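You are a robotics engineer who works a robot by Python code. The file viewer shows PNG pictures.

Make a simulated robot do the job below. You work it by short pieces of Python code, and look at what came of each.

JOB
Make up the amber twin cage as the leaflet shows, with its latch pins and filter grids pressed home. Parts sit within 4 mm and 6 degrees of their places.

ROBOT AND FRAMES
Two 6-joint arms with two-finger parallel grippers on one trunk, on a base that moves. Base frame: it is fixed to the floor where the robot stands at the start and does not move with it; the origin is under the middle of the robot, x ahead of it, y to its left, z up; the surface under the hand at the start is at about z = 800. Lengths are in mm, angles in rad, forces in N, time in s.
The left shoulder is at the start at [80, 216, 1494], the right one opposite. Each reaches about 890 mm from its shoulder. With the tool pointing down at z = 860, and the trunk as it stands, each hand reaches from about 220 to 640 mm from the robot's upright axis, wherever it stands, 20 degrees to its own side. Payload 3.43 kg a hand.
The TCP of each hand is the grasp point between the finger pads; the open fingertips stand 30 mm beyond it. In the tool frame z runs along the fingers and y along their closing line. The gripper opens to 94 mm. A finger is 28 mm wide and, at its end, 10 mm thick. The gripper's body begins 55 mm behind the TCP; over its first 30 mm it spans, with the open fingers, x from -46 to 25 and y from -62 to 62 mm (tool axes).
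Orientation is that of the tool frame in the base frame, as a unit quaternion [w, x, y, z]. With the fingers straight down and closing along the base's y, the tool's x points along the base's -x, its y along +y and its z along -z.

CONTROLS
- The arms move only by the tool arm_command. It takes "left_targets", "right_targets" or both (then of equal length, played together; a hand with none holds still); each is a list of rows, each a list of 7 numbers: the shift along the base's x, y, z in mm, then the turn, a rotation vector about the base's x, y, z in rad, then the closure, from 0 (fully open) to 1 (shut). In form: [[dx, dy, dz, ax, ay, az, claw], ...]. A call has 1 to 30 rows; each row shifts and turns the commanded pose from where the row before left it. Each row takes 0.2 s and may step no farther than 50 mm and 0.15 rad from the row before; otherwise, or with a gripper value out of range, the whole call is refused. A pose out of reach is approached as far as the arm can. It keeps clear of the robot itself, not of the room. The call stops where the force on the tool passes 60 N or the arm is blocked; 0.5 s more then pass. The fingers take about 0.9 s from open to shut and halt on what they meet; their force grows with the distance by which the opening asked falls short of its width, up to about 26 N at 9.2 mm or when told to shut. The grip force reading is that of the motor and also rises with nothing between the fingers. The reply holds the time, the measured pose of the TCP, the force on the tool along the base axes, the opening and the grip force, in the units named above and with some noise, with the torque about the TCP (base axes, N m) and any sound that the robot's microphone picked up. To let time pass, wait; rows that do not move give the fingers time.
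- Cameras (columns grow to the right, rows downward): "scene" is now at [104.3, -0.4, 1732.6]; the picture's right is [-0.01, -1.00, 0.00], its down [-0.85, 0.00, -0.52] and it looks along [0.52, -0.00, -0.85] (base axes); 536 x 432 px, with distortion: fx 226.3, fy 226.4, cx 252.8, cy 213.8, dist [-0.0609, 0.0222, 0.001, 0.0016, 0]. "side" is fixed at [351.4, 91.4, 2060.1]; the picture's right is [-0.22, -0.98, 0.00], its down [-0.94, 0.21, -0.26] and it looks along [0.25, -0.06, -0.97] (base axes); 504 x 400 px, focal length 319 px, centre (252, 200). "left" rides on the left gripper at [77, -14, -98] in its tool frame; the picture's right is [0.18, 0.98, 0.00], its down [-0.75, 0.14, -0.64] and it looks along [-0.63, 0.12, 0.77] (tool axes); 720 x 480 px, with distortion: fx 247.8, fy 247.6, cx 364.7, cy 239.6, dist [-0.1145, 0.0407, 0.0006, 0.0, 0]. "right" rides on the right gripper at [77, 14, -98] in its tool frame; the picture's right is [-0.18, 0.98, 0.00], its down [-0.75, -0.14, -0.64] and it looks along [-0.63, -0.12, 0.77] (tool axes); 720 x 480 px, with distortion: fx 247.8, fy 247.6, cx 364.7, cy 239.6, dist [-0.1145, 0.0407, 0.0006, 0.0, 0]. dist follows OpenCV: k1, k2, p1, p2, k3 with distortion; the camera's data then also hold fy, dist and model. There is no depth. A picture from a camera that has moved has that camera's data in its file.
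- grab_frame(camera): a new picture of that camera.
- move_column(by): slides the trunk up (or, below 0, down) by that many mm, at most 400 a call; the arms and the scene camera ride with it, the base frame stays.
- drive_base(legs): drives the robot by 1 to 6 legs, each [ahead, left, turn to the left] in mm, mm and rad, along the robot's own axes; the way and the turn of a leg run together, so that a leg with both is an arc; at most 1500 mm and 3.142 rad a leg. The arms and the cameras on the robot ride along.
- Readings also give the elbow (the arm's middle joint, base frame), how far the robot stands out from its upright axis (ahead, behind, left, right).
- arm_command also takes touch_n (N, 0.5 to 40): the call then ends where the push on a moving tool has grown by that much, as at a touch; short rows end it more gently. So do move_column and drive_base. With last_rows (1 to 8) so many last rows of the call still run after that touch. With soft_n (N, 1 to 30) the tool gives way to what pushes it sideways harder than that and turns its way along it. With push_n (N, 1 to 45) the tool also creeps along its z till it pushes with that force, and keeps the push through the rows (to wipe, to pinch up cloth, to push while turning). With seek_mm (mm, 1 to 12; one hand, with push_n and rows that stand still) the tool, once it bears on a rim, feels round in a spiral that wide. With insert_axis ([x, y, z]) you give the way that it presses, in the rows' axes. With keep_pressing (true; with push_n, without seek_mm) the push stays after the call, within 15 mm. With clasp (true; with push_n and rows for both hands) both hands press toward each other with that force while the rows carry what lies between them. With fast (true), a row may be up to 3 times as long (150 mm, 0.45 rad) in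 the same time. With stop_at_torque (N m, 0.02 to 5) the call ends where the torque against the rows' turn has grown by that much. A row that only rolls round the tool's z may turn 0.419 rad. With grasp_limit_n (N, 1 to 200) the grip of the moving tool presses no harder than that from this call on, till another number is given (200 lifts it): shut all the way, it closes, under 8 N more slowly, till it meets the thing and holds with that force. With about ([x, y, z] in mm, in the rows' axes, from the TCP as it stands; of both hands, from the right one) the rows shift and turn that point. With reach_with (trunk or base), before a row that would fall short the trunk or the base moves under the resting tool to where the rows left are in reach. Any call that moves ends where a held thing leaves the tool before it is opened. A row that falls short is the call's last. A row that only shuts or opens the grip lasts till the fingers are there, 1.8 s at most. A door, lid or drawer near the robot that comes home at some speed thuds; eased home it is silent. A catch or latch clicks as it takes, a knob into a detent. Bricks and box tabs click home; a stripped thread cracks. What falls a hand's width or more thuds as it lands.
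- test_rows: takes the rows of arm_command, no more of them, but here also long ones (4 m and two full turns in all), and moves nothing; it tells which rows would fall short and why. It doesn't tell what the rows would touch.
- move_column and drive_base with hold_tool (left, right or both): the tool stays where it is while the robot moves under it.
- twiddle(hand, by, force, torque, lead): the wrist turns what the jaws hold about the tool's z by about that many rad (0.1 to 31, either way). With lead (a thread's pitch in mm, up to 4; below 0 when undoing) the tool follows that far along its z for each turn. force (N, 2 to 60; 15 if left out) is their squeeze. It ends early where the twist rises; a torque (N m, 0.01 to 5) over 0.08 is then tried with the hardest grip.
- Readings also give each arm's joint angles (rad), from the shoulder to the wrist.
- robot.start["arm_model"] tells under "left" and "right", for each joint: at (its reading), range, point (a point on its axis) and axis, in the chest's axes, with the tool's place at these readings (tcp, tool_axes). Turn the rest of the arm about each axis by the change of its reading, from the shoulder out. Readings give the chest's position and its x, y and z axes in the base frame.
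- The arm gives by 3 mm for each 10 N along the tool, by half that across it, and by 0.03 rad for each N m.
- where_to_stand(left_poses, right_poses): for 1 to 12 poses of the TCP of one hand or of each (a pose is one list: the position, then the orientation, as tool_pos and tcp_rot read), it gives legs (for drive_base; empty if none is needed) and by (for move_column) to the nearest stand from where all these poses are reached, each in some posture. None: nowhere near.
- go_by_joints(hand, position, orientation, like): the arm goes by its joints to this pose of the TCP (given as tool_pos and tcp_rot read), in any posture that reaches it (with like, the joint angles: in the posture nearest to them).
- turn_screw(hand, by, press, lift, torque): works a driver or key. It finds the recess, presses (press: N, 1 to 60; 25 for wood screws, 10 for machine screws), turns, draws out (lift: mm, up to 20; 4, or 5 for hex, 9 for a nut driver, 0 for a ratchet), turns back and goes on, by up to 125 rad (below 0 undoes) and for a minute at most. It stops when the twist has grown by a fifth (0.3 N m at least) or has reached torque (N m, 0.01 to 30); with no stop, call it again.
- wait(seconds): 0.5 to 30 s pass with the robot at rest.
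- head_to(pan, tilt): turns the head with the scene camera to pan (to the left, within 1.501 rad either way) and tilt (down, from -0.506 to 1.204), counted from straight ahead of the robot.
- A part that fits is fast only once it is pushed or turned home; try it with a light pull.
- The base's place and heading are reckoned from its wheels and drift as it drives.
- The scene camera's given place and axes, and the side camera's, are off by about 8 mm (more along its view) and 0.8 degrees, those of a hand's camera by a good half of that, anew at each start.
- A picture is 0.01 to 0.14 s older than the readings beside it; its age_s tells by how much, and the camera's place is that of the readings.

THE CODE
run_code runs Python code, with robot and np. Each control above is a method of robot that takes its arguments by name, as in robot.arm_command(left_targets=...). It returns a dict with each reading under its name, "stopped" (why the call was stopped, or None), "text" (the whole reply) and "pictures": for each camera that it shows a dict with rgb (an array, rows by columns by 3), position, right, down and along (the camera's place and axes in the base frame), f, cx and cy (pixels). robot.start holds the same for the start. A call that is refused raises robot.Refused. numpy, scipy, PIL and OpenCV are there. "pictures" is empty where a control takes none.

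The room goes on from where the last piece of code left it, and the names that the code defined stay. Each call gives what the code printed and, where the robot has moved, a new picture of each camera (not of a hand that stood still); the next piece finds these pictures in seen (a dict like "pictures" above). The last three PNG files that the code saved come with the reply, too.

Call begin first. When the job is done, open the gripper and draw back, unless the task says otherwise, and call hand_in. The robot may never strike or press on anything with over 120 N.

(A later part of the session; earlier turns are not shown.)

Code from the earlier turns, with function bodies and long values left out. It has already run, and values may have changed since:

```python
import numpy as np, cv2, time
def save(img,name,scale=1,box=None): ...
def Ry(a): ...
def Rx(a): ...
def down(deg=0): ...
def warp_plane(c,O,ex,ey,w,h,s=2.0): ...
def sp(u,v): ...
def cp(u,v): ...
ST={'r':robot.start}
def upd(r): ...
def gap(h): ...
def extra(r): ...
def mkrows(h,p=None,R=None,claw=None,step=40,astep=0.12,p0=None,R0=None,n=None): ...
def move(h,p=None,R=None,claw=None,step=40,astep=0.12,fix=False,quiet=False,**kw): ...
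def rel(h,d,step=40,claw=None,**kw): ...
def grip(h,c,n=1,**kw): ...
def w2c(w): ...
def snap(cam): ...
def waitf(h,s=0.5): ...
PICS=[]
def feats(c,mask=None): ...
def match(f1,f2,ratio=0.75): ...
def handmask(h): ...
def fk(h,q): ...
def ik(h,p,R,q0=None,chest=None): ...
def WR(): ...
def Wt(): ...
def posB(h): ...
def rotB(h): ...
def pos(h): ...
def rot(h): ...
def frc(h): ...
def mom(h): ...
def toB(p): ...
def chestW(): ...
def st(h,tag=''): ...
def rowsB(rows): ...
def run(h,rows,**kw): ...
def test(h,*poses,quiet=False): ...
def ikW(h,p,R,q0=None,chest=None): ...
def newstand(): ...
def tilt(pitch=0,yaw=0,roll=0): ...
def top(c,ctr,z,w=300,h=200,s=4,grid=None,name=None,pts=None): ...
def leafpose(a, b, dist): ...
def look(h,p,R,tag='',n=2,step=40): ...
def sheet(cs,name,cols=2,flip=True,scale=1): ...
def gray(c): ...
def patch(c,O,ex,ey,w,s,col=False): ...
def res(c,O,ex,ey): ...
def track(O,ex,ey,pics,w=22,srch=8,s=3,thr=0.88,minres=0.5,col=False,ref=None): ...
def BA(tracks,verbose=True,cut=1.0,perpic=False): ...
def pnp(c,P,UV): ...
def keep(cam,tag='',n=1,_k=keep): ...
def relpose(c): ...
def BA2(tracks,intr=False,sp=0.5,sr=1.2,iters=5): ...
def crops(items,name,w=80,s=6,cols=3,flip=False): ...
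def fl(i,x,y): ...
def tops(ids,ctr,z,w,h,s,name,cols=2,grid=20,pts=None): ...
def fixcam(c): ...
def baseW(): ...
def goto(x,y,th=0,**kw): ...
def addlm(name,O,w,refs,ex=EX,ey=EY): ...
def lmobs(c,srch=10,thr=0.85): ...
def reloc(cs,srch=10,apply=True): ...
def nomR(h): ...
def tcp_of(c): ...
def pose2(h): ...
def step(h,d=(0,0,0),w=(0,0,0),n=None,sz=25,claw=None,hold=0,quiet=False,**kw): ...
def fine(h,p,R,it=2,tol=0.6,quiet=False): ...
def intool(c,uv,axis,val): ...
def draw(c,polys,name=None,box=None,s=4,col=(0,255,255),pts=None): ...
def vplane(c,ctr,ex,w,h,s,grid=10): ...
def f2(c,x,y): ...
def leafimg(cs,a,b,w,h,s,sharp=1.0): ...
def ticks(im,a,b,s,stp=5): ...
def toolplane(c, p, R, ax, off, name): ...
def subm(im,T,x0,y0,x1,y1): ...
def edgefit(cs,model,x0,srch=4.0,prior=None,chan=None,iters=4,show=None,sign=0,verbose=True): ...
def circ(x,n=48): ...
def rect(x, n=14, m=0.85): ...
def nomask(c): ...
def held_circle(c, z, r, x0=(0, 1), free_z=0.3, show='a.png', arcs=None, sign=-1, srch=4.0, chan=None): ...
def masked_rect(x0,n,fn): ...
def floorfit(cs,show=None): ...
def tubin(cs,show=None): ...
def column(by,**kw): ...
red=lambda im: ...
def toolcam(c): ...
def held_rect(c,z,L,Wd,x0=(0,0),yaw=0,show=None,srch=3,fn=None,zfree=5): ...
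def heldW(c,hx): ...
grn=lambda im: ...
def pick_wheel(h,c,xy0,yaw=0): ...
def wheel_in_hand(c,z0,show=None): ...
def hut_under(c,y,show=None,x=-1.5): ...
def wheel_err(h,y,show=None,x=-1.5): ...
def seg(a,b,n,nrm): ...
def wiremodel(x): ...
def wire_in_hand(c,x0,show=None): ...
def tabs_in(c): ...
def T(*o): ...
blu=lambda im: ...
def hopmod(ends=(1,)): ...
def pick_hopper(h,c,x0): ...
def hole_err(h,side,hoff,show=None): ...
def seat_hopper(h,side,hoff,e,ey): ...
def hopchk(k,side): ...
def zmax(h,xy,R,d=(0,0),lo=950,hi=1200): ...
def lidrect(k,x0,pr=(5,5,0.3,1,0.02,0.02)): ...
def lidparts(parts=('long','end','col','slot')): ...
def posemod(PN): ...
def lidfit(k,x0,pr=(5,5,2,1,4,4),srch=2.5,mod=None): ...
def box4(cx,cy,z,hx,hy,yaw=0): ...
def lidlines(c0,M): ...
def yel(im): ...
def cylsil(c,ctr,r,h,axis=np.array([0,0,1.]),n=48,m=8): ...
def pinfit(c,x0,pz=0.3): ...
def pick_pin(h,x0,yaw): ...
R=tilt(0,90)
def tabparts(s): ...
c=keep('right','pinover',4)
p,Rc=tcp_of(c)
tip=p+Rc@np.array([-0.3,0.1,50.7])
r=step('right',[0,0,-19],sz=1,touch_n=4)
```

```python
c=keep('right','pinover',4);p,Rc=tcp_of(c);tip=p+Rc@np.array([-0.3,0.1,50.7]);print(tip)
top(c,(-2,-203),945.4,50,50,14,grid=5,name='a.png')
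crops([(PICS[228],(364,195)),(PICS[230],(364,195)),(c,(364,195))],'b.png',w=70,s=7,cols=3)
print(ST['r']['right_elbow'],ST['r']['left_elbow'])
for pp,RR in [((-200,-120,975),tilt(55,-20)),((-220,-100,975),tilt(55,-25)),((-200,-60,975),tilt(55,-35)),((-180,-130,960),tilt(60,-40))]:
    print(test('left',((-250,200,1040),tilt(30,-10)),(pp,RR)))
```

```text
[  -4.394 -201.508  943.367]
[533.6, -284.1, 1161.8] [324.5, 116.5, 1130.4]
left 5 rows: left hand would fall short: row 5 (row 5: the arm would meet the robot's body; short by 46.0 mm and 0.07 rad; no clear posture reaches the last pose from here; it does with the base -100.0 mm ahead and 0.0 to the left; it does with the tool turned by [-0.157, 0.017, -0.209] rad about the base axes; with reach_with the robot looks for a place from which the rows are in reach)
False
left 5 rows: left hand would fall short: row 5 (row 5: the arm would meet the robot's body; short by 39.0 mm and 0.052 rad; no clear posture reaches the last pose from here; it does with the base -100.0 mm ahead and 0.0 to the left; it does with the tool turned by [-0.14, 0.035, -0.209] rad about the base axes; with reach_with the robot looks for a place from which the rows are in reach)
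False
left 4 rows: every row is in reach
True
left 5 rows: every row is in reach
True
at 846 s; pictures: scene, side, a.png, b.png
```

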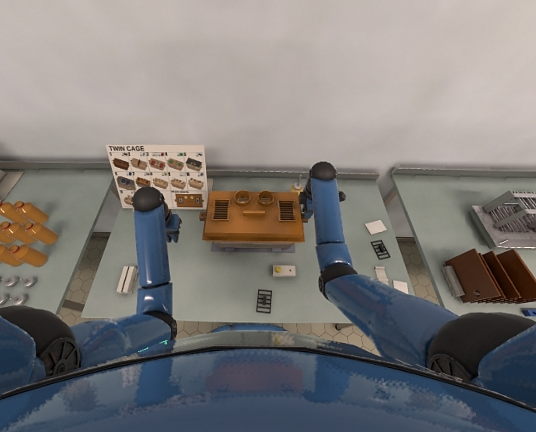

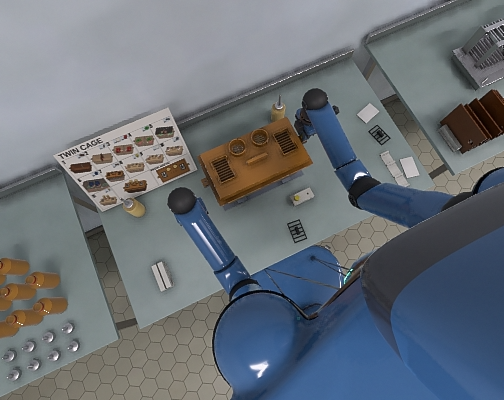

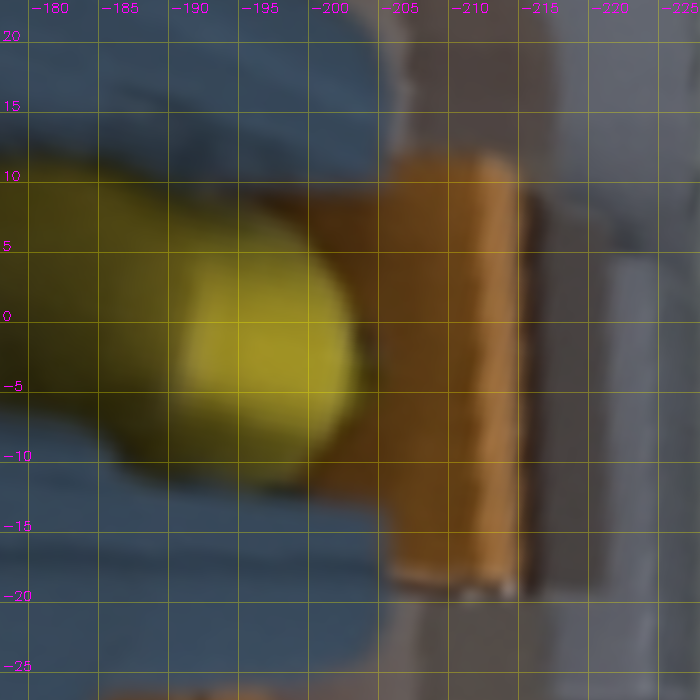

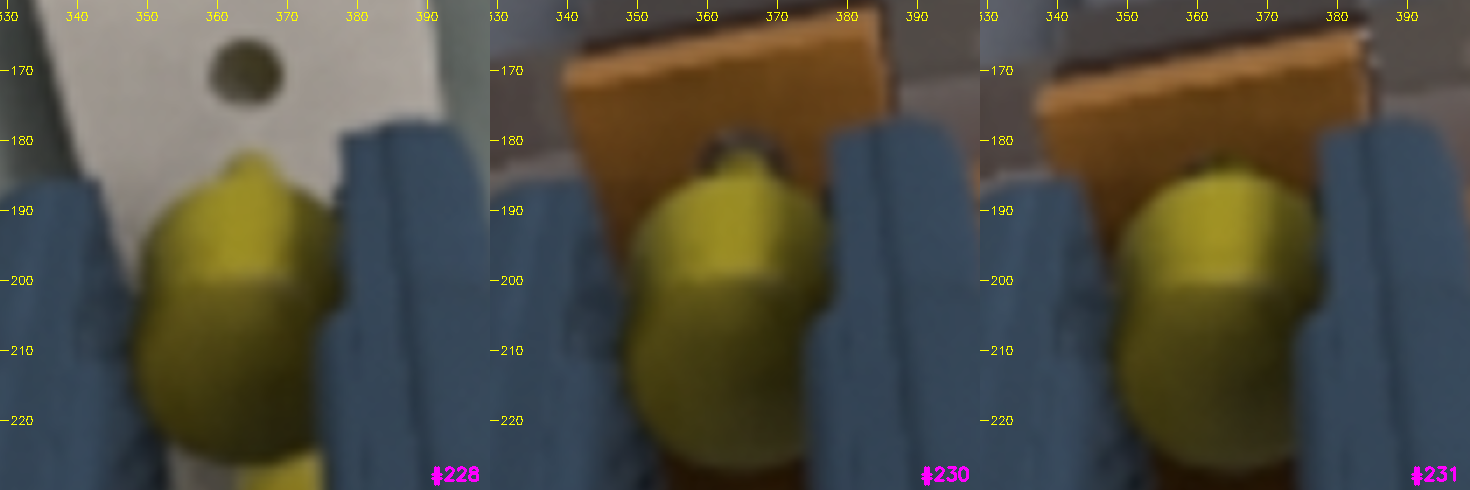

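```python
def tabrel(h,s,off=(-0.3,0.1,50.7),show=None):
    c=keep(h,'pinover',4);p,Rc=tcp_of(c);tip=p+Rc@np.array(off)
    def mod(x):
        S=[seg([-11,s*11.6,0],[11,s*11.6,0],12,[0,s*1.,0])]
        for q in(1,-1): S.append(seg([q*15,s*4,0],[q*15,s*10,0],6,[q*1.,0,0]))
        P=np.vstack([a for a,b in S]);N=np.vstack([b for a,b in S])
        P[:12,2]=-4.6
        return P+x[:3],N
    x=edgefit([nomask(c)],mod,[-2.5,s*202.5,945.4],prior=[4,4,0.3],srch=3,chan=red,sign=-1,verbose=False,show=show)
    print('tab hole',x.round(2),'tip-hole',(tip-x).round(2));return tip-x,c
step('right',[0,0,2.5],hold=1,quiet=True)
e,c=tabrel('right',-1,show='a.png')
step('right',[-0.4-e[0],-0.1-e[1],0],hold=2,quiet=True)
e,c=tabrel('right',-1)
```

```text
tab hole [  -1.78 -202.11  945.61] tip-hole [-0.9   0.24 -0.25]
tab hole [  -1.77 -202.12  945.63] tip-hole [-0.89  0.25 -0.17]
at 848 s; pictures: scene, side, a.png
```

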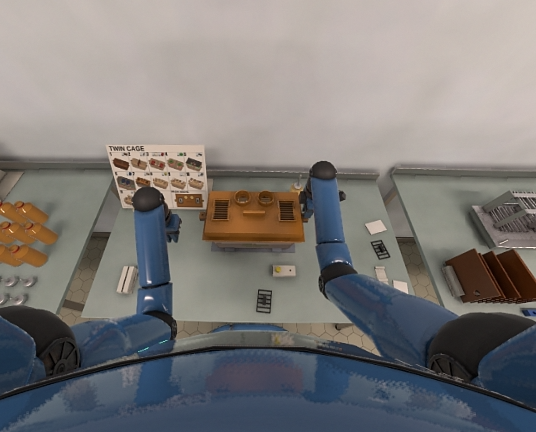

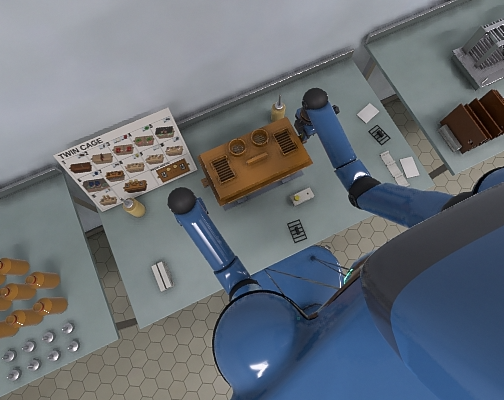

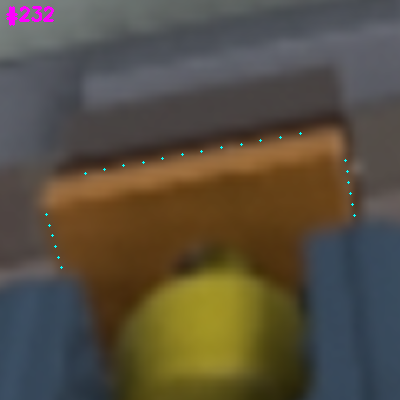

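```python
step('right',[0.9,0,1.0],hold=2,quiet=True)
e,c=tabrel('right',-1)
r=step('right',[0,0,-20],sz=1,touch_n=4);waitf('right')
e,c=tabrel('right',-1,show='a.png')
```

```text
tab hole [  -2.24 -203.04  945.45] tip-hole [ 0.53 -0.57 -0.23]
 right pos [  -1.7 -203.1  994.1] yaw 89.8 z [-0.    -0.003 -1.   ] F [-0.6 -0.8  0. ] M [-0.09  0.   -0.01] gap 18.1 grip 26.2 stop: stopped in row 6 (right hand): the force on the tool changed by as much as was asked; the commanded pose now lies on the row's line, as far along as the tool got t 850.0
   >> stopped in row 6 (right hand): the force on the tool changed by as much as was asked; the commanded pose now lies on the row's line, as far along as the tool got
wait right pos [  -1.7 -203.1  994.1] yaw 89.8 z [-0.    -0.003 -1.   ] F [-0.4 -0.3 -0.2] M [-0.08  0.01 -0.01] gap 18.1 grip 26.3 stop: None t 850.5
tab hole [  -1.34 -201.45  945.52] tip-hole [-0.37 -0.59 -2.49]
at 851 s; pictures: scene, side, a.png
```

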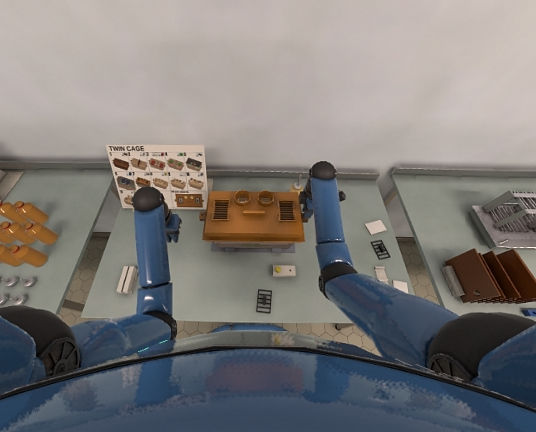

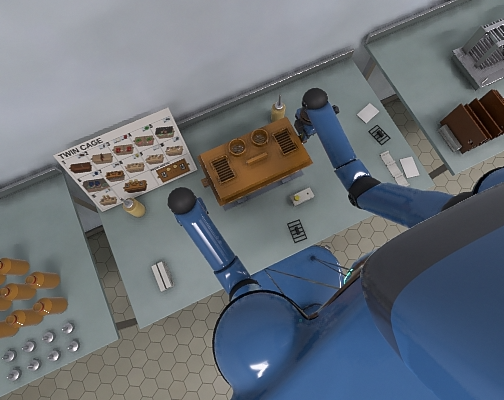

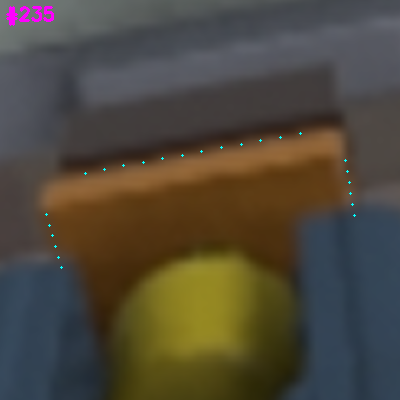

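```python
r=upd(robot.arm_command(right_targets=[[0,0,0,0,0,0,1.0]]*3,push_n=12,seek_mm=3))
st('right');t=r['text'];print(t[t.find('head pan'):]);print([k for k in r if 'sound' in k or 'heard' in k])
e,c=tabrel('right',-1,show='a.png')
```

```text
right pos [  -1.9 -203.   980. ] yaw 89.8 z [ 0.002  0.014 -1.   ] F [-2.1 -1.3 -0.1] M [-0.02  0.07  0.01] gap 18.1 grip 26.0 stop: stopped in row 3 (right hand): it sank and bears again, or is held from two sides; the commanded pose is now the measured one t 854.8
   >> the right tool went since the first touch: [0.0, -0.5, -7.0]
   >> heard: snap
   >> stopped in row 3 (right hand): it sank and bears again, or is held from two sides; the commanded pose is now the measured one
head pan, tilt: [0.002, 1.021]
heard: snap
stopped in row 3 (right hand): it sank and bears again, or is held from two sides; the commanded pose is now the measured one
['heard']
tab hole [  -2.5  -201.95  945.4 ] tip-hole [  0.14  -0.5  -15.8 ]
at 855 s; pictures: scene, right, side, a.png
```

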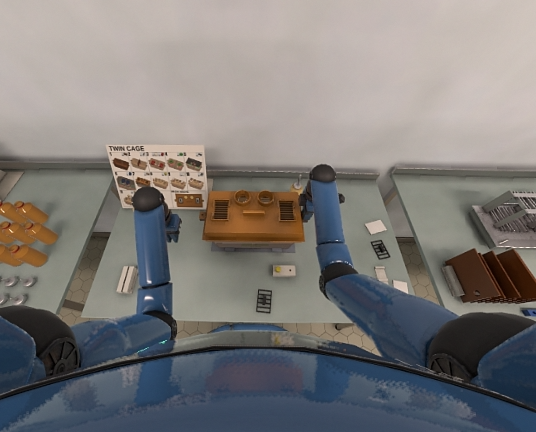

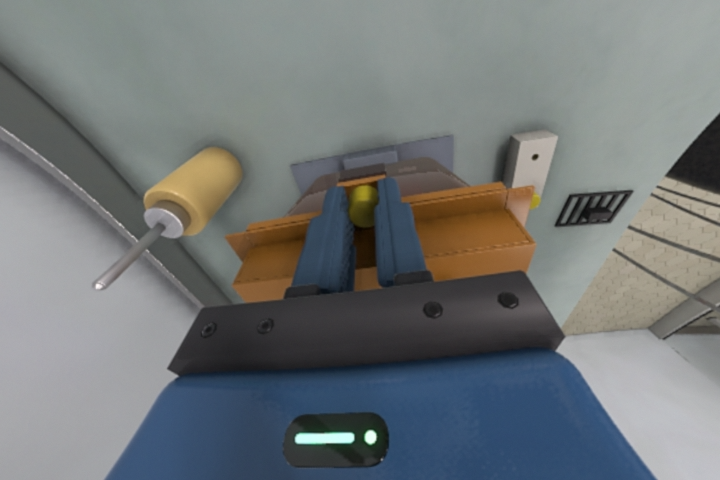

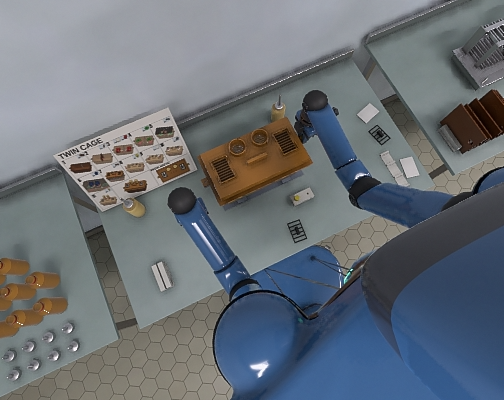

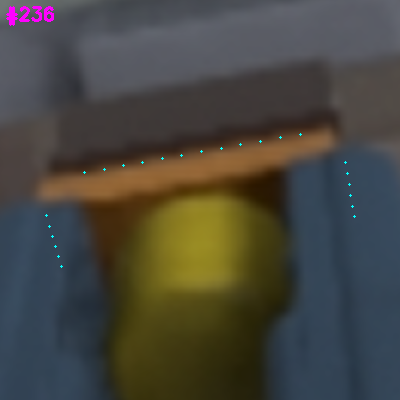

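```python
for i in range(9):
    r=step('right',[0,0,-1.2],hold=2,quiet=True);print(pos('right').round(1),frc('right').round(1),mom('right').round(2),r.get('heard'))
    if frc('right')[2]>20: break
e,c=tabrel('right',-1)
crops([(PICS[228],(364,195)),(PICS[236],(364,195)),(c,(364,195))],'b.png',w=70,s=7,cols=3)
```

```text
[  -1.9 -203.   980. ] [-3.5 -1.   2.3] [-0.04  0.1  -0.01] None
[  -2. -203.  980.] [-2.5 -1.1  5.6] [-0.02  0.1   0.01] None
[  -2.1 -203.   980. ] [-3.1 -1.   8.2] [-0.05  0.05 -0.01] None
[  -2.1 -203.   980. ] [-3.  -1.1 10.5] [-0.04  0.05  0.04] None
[  -2. -203.  980.] [-4.9 -0.8 12.7] [-0.02  0.15  0.03] None
[  -1.9 -203.   979.9] [-6.4  0.4 14.6] [0.05 0.15 0.02] None
[  -1.9 -203.   979.9] [-5.8 -1.4 15.6] [0.01 0.17 0.01] None
[  -2.  -203.   979.8] [-4.3 -1.  18.4] [-0.    0.12  0.  ] None
[  -2.4 -203.4  980.3] [-5.3 -1.6 20.2] [-0.02  0.14 -0.02] None
tab hole [  -2.5  -202.81  945.4 ] tip-hole [  0.53  -0.62 -16.43]
at 861 s; pictures: scene, side, b.png
```

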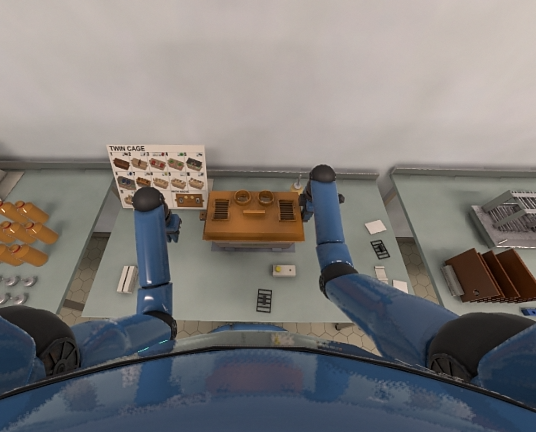

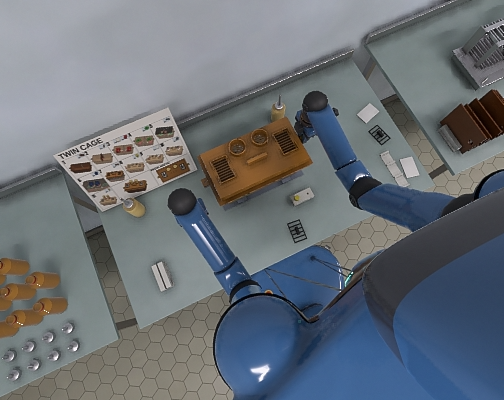

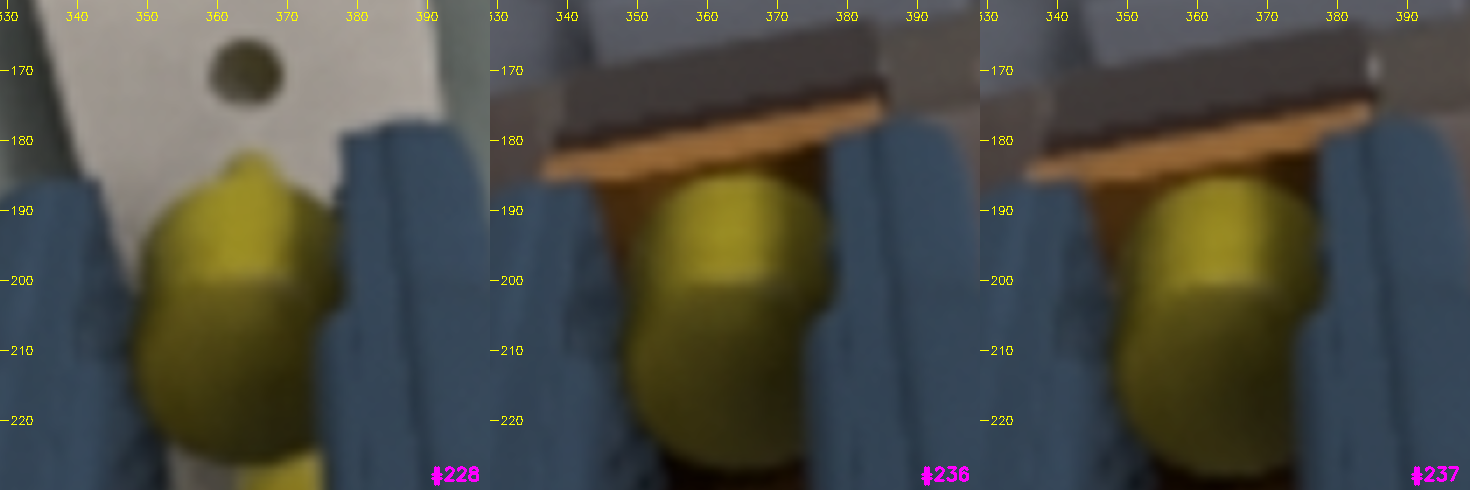

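```python
step('right',[0,0,7],sz=2,hold=2,quiet=True);print(pos('right').round(1),frc('right').round(1))
for i in range(8):
    r=step('right',[0,0,0.8],hold=2,quiet=True);print(pos('right').round(1),frc('right').round(1),r.get('heard'))
    if frc('right')[2]<-2.8 or pos('right')[2]>982.5: break
```

```text
[  -2.1 -203.5  980.3] [-3.9  0.3  6.1]
[  -2.  -203.5  980.3] [-4.1  0.9  3.9] None
[  -2.1 -203.6  980.3] [-3.3  1.5  4.8] None
[  -2.  -203.7  980.3] [-3.   1.3  2. ] None
[  -2.  -203.7  980.3] [-0.8  2.1  1.4] None
[  -2.1 -203.6  980.3] [-0.6 -0.2 -2. ] None
[  -1.9 -203.6  980.3] [-1.   0.4 -4. ] None
at 867 s; pictures: scene, side
```

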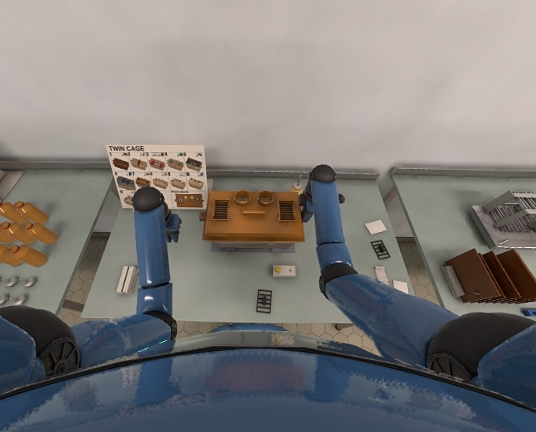

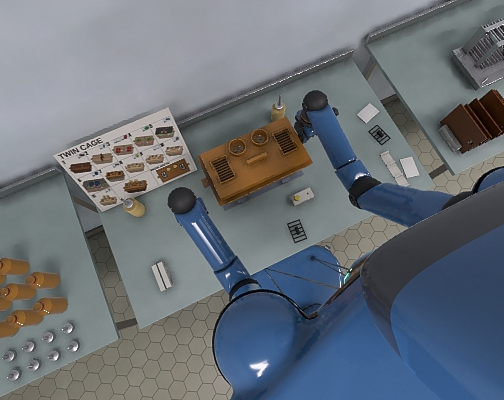

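```python
step('right',[0,0,-2],hold=2,quiet=True);print(frc('right').round(1))
grip('right',w2c(40));step('right',[0,-3,30],sz=6,touch_n=6)
move('right',(-60,-270,1010),tilt(0,70),quiet=True)
k=look('right',(-90,-280,960),tilt(50,35),'pinR',n=3)
if k is not None:
    crops([(k,(-2,-203,945))],'a.png',w=100,s=8,cols=1)
    save(vplane(k,(-2,-203,945),(0.64,-0.77,0),70,60,12,5),'b.png')
```

```text
[-2. -1.  1.]
grip right pos [  -0.9 -203.7  979.8] yaw 89.8 z [ 0.003  0.01  -1.   ] F [0.1 0.2 0.4] M [-0.   -0.01  0.01] gap 40.5 grip 0.1 stop: None t 868.0
 right pos [  -0.6 -207.2 1009.1] yaw 89.8 z [ 0.003  0.01  -1.   ] F [-0.2  0.1 -0.1] M [ 0.    0.   -0.01] gap 40.5 grip 0.0 stop: None t 869.6
at 874 s; pictures: scene, right, side, a.png, b.png
```

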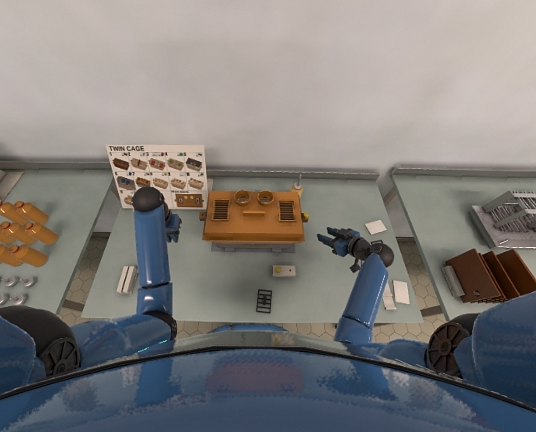

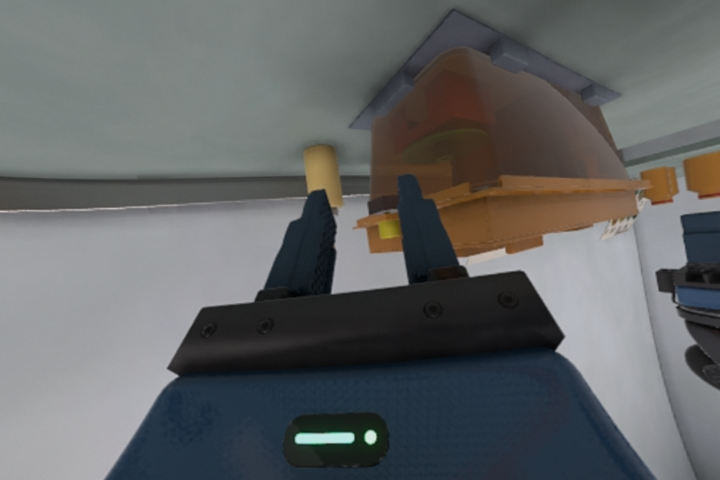

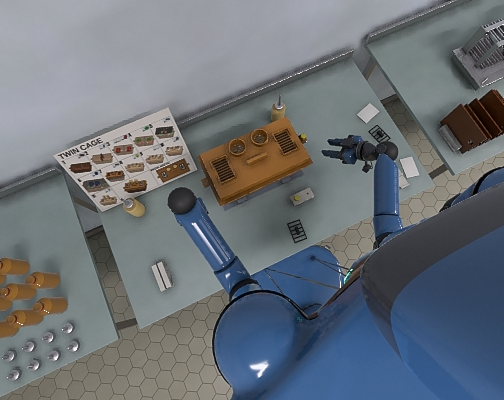

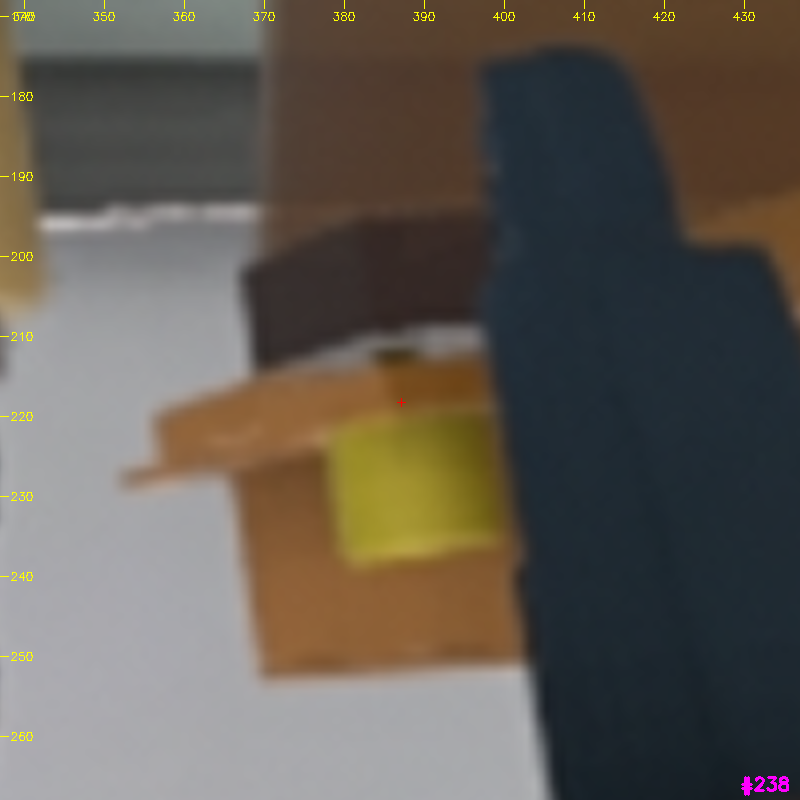

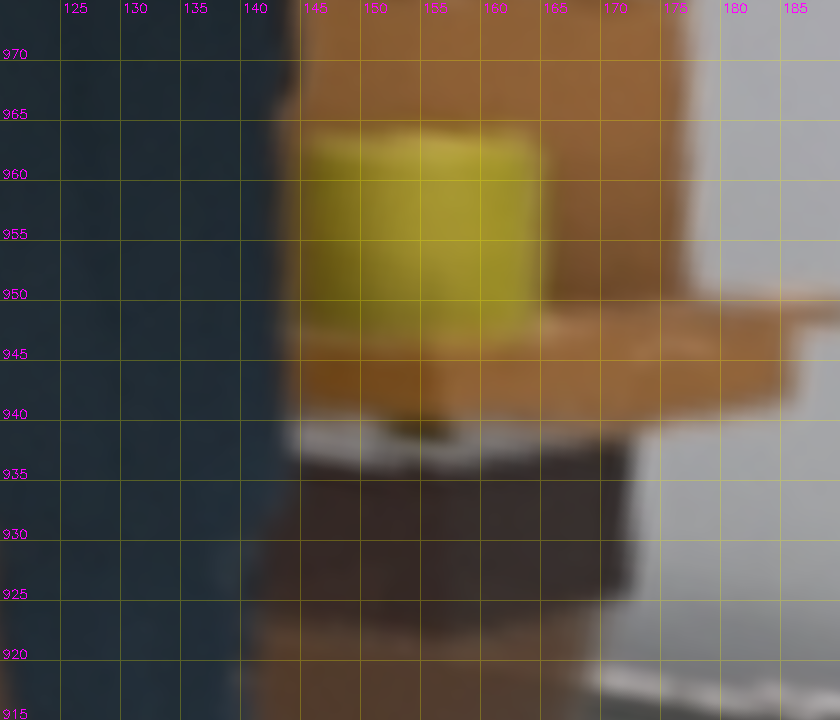

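```python
move('right',(-150,-380,1050),tilt(35,10))
print(test('left',((-195,250,1020),tilt(0,-45)),((-195,50,1000),tilt(0,-90)),((-183,-98,930),tilt(0,-90)),((-183,-98,857),tilt(0,-90)),((-190,-98,950),tilt(0,-90)),((-190,255,1010),tilt(0,-90)),((-1,255,1010),tilt(0,-90)),((-1,203,978),tilt(0,-90))))
move('left',(-195,250,1020),tilt(0,-45),claw=w2c(38),quiet=True);move('left',(-195,50,1000),tilt(0,-90),quiet=True)
kp=look('left',(-186,-98,930),tilt(0,-90),'pins',n=3)
x=pinfit(kp,[-182,-99,840.4]);crops([(kp,x[:3])],'a.png',w=70,s=7,cols=1)
```

```text
right pos [-152.1 -379.3 1051.6] yaw 10.3 z [ 0.566  0.103 -0.818] F [-0.5 -0.6 -0.4] M [-0.02  0.01  0.01] gap 40.5 grip 0.1 stop: None t 875.4
left 14 rows: every row is in reach
True
fit [-181.19  -98.77  840.39    9.34   13.93] n 64 med 0.08 inl 0.98
at 881 s; pictures: scene, right, left, side, a.png
```

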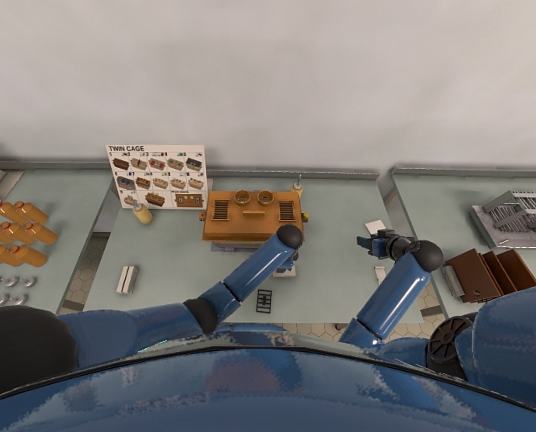

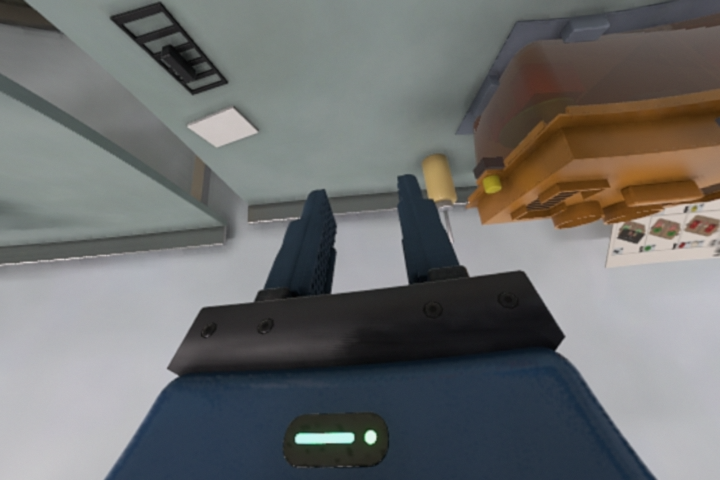

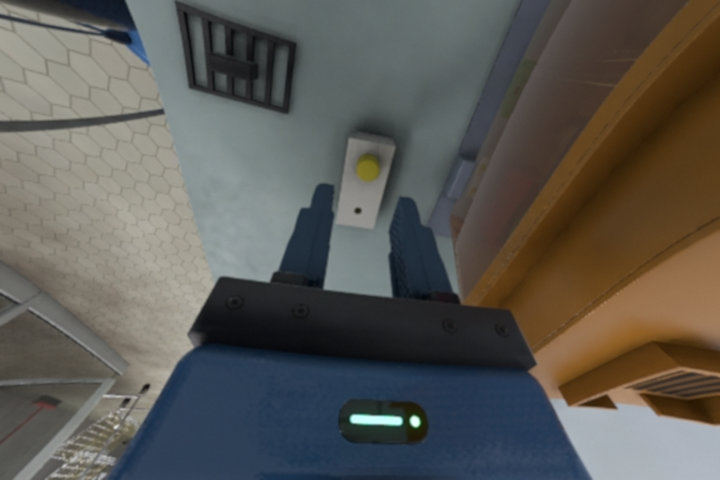

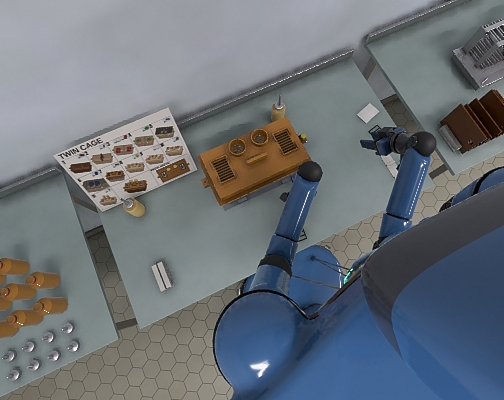

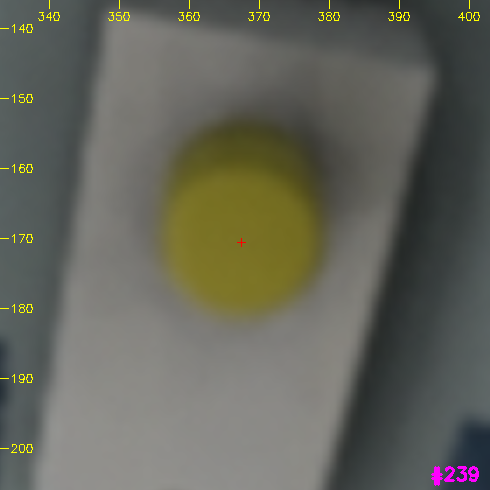

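```python
c,x,p=pick_pin('left',x,-90)
crops([(c,(365,195))],'a.png',w=100,s=7,cols=1)
```

```text
left pos [-182.9  -97.6  881.3] yaw -89.9 z [-0.003  0.    -1.   ] F [0.5 0.5 0.7] M [ 0.01 -0.   -0.02] gap 36.3 grip 0.2 stop: None t 883.6
fit [-181.    -98.24  840.39    9.5    13.99] n 64 med 0.08 inl 1.0
 left pos [-181.1 -100.3  856.1] yaw -89.9 z [-0.003  0.    -1.   ] F [0.4 0.2 0.1] M [ 0.02  0.   -0.03] gap 36.3 grip 0.0 stop: None t 885.7
fit [-182.23  -97.49  840.39    9.36   14.71] n 64 med 0.12 inl 0.98
pin - tcp [  0.476   0.829 -15.749]
at 886 s; pictures: scene, left, side, a.png
```

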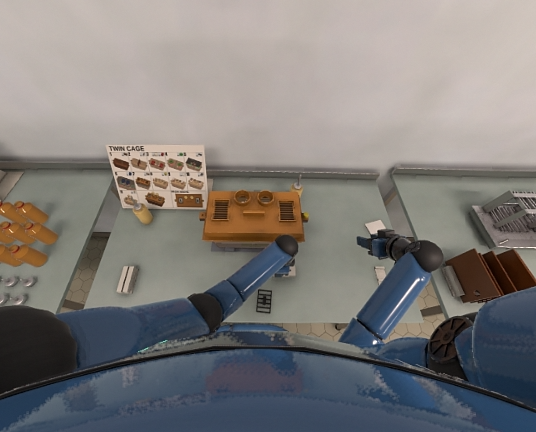

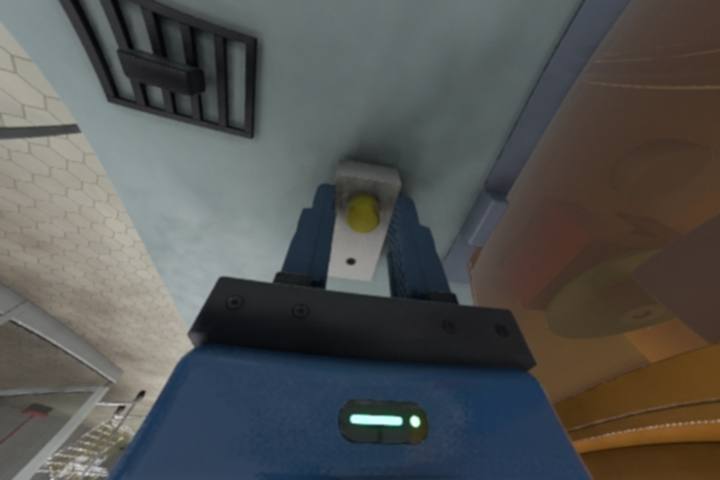

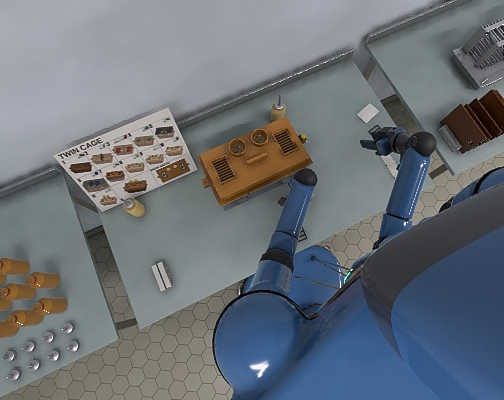

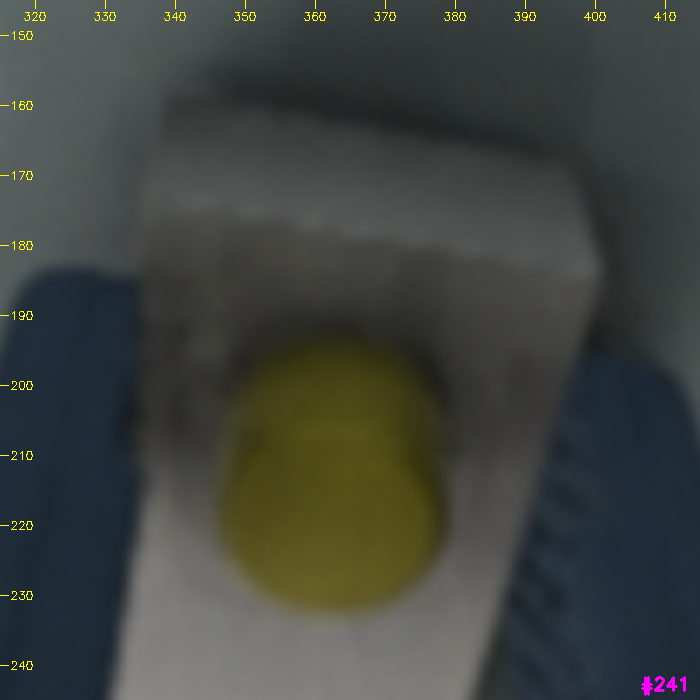

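```python
step('left',[-0.4,0.8,2.0],hold=2,quiet=True)
c=keep('left','pin',3);x=pinfit(c,x);p,Rc=tcp_of(c);print('pin - tcp',x[:3]-p,'tool',Rc.T@(x[:3]-p));pin_t=Rc.T@(x[:3]-p)
grip('left',1.0,grasp_limit_n=200);waitf('left')
step('left',[0,0,10],sz=1.5,touch_n=8);step('left',[0,0,30],sz=3,touch_n=8);waitf('left')
c2=keep('left','pinheld',3)
crops([(c,(365,195)),(c2,(365,195))],'a.png',w=100,s=7,cols=2)
```

```text
fit [-181.33  -98.69  840.41    9.39   14.69] n 64 med 0.1 inl 1.0
pin - tcp [  0.538  -0.662 -17.85 ] tool [-0.656  0.573 17.849]
grip left pos [-180.4  -98.1  860.2] yaw -90.1 z [ 0.006  0.002 -1.   ] F [-0.6  0.2  0.5] M [ 0.    0.02 -0.01] gap 18.5 grip 25.4 stop: None t 887.2
wait left pos [-180.4  -98.1  860.3] yaw -90.1 z [ 0.006  0.002 -1.   ] F [-1.4  0.6  0.1] M [-0.   -0.02 -0.02] gap 18.5 grip 26.0 stop: None t 887.7
 left pos [-180.7  -96.7  868.8] yaw -90.1 z [ 0.006  0.002 -1.   ] F [-0.6 -0.3  0. ] M [-0.02 -0.   -0.02] gap 18.5 grip 25.9 stop: None t 889.4
 left pos [-182.   -97.7  898.2] yaw -90.1 z [ 0.006  0.002 -1.   ] F [-0.4  0.5 -1. ] M [ 0.01 -0.    0.  ] gap 18.5 grip 26.6 stop: None t 891.8
wait left pos [-182.1  -97.6  898. ] yaw -90.1 z [ 0.006  0.002 -1.   ] F [ 0.3 -0.4  0.4] M [-0.01 -0.04  0.03] gap 18.5 grip 26.1 stop: None t 892.3
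at 892 s; pictures: scene, left, side, a.png
```

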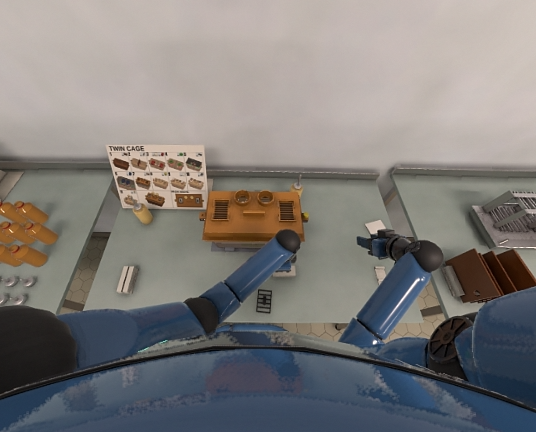

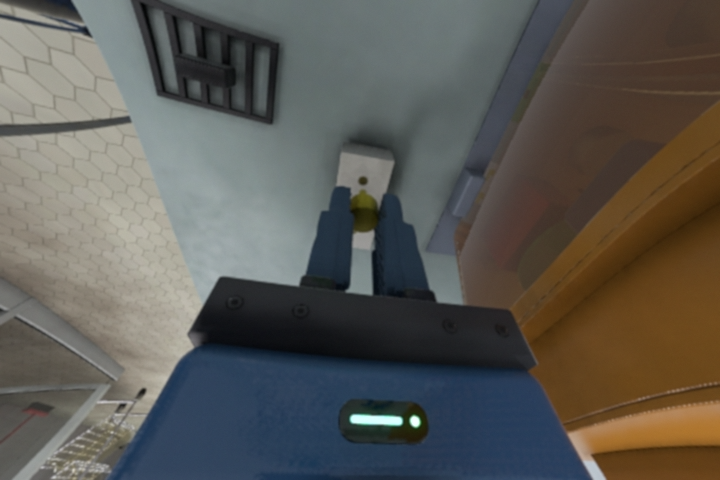

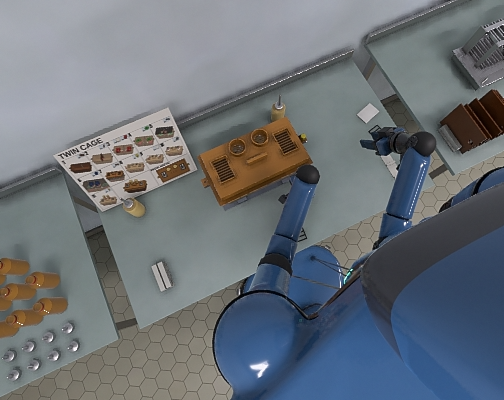

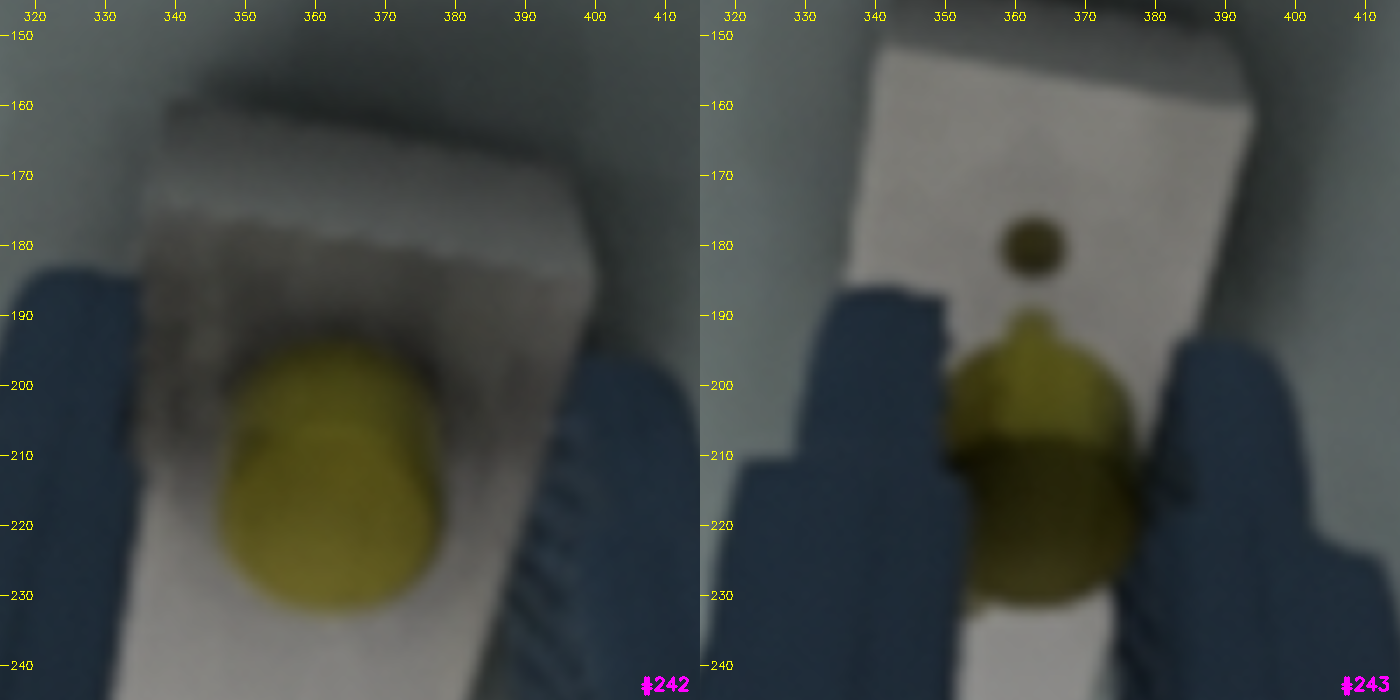

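```python
R=tilt(0,-90)
print(intool(c2,(362.5,189.2),0,2.5),intool(c2,(362.5,231.7),2,18.2),intool(c2,(362.5,193),2,33.1))
move('left',(-197,-98,960),R,step=20,quiet=True);move('left',(-197,258,1012),R,step=35,quiet=True);move('left',(-1,255,1012),R,step=30,quiet=True)
move('left',(-2,204,1012),R,step=12,touch_n=5);fine('left',(-2,204,1012),R)
offL=(-0.3,0.9,51.5)
e,c=tabrel('left',1,offL,show='b.png')
top(c,(-1,203),946.5,50,50,14,grid=5,name='a.png');None
```

```text
[ 2.5    0.168 50.472] [-9.606  2.525 18.2  ] [ 9.035 -0.983 33.1  ]
 left pos [  -1.3  204.5 1013.2] yaw -90.1 z [-0.002 -0.001 -1.   ] F [ 0.3 -0.2 -0.5] M [0.   0.01 0.  ] gap 18.5 grip 26.0 stop: None t 900.5
fine left [  -1.8  203.4 1011.4] err [ 0.2 -0.6 -0.6] [ 1.  -3.1  5.8] F [0.9 0.6 0.9]
tab hole [ -2.11 204.17 945.43] tip-hole [ 0.91 -0.89 14.51]
at 902 s; pictures: scene, left, side, b.png, a.png
```

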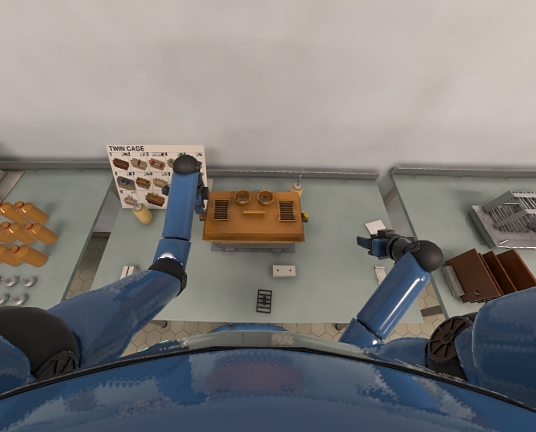

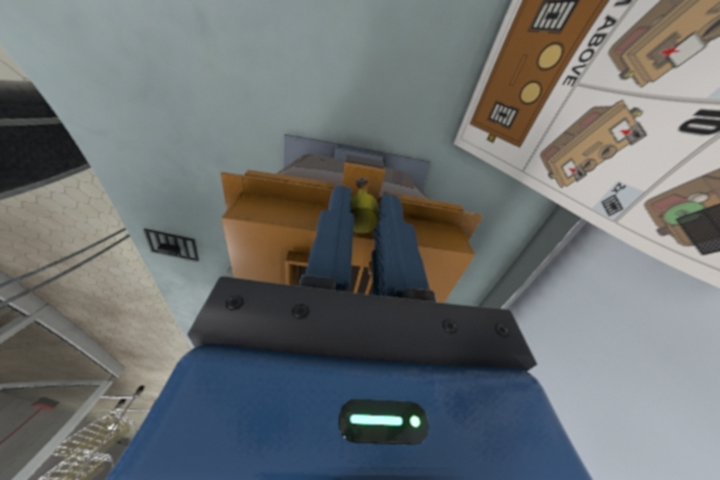

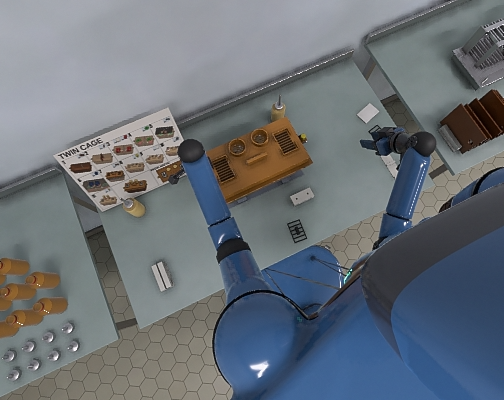

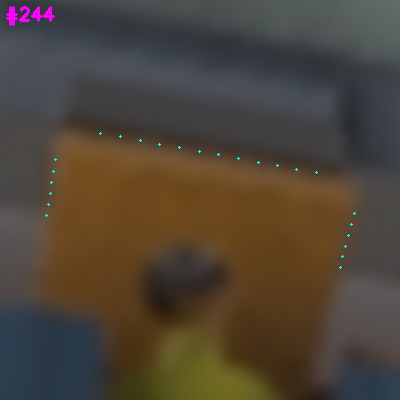

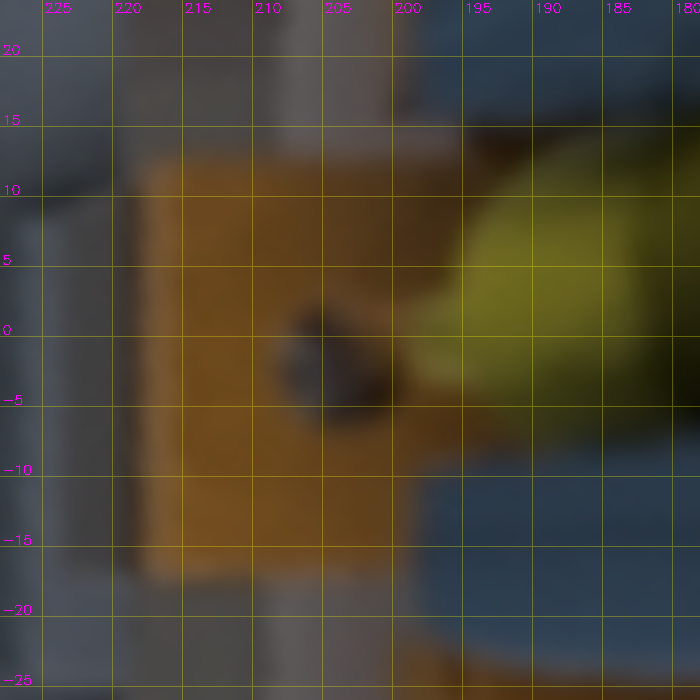

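```python
step('left',[0.3-e[0],0.55-e[1],-9],sz=3,touch_n=3,hold=2)
e,c=tabrel('left',1,offL)
if np.hypot(e[0]-0.3,e[1]-0.55)>0.7:
    step('left',[0.3-e[0],0.55-e[1],-1.5],touch_n=3,hold=2,quiet=True);e,c=tabrel('left',1,offL)
r=step('left',[0,0,-22],sz=1,touch_n=4);waitf('left')
e,c=tabrel('left',1,offL,show='a.png')
```

```text
left pos [  -2.4  205.6 1001.7] yaw -89.7 z [ 0.003 -0.    -1.   ] F [-0.4 -0.1  0.5] M [0.01 0.03 0.03] gap 18.5 grip 26.2 stop: None t 903.3
tab hole [ -0.93 204.53 945.47] tip-hole [-0.3   1.13  5.35]
tab hole [ -1.84 204.59 945.39] tip-hole [0.32 0.67 3.38]
 left pos [ -1.5 205.  994.9] yaw -89.7 z [ 0.003 -0.    -1.   ] F [0.4 1.  1. ] M [ 0.01 -0.01 -0.01] gap 18.5 grip 26.2 stop: stopped in row 10 (left hand): the force on the tool changed by as much as was asked; the commanded pose now lies on the row's line, as far along as the tool got t 906.9
   >> stopped in row 10 (left hand): the force on the tool changed by as much as was asked; the commanded pose now lies on the row's line, as far along as the tool got
wait left pos [ -1.5 205.  994.9] yaw -89.7 z [ 0.003 -0.    -1.   ] F [ 0.2  0.  -0.7] M [ 0.03 -0.02  0.  ] gap 18.5 grip 26.2 stop: None t 907.4
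tab hole [ -1.11 203.56 945.26] tip-hole [ 0.28  0.24 -3.01]
at 907 s; pictures: scene, left, side, a.png
```

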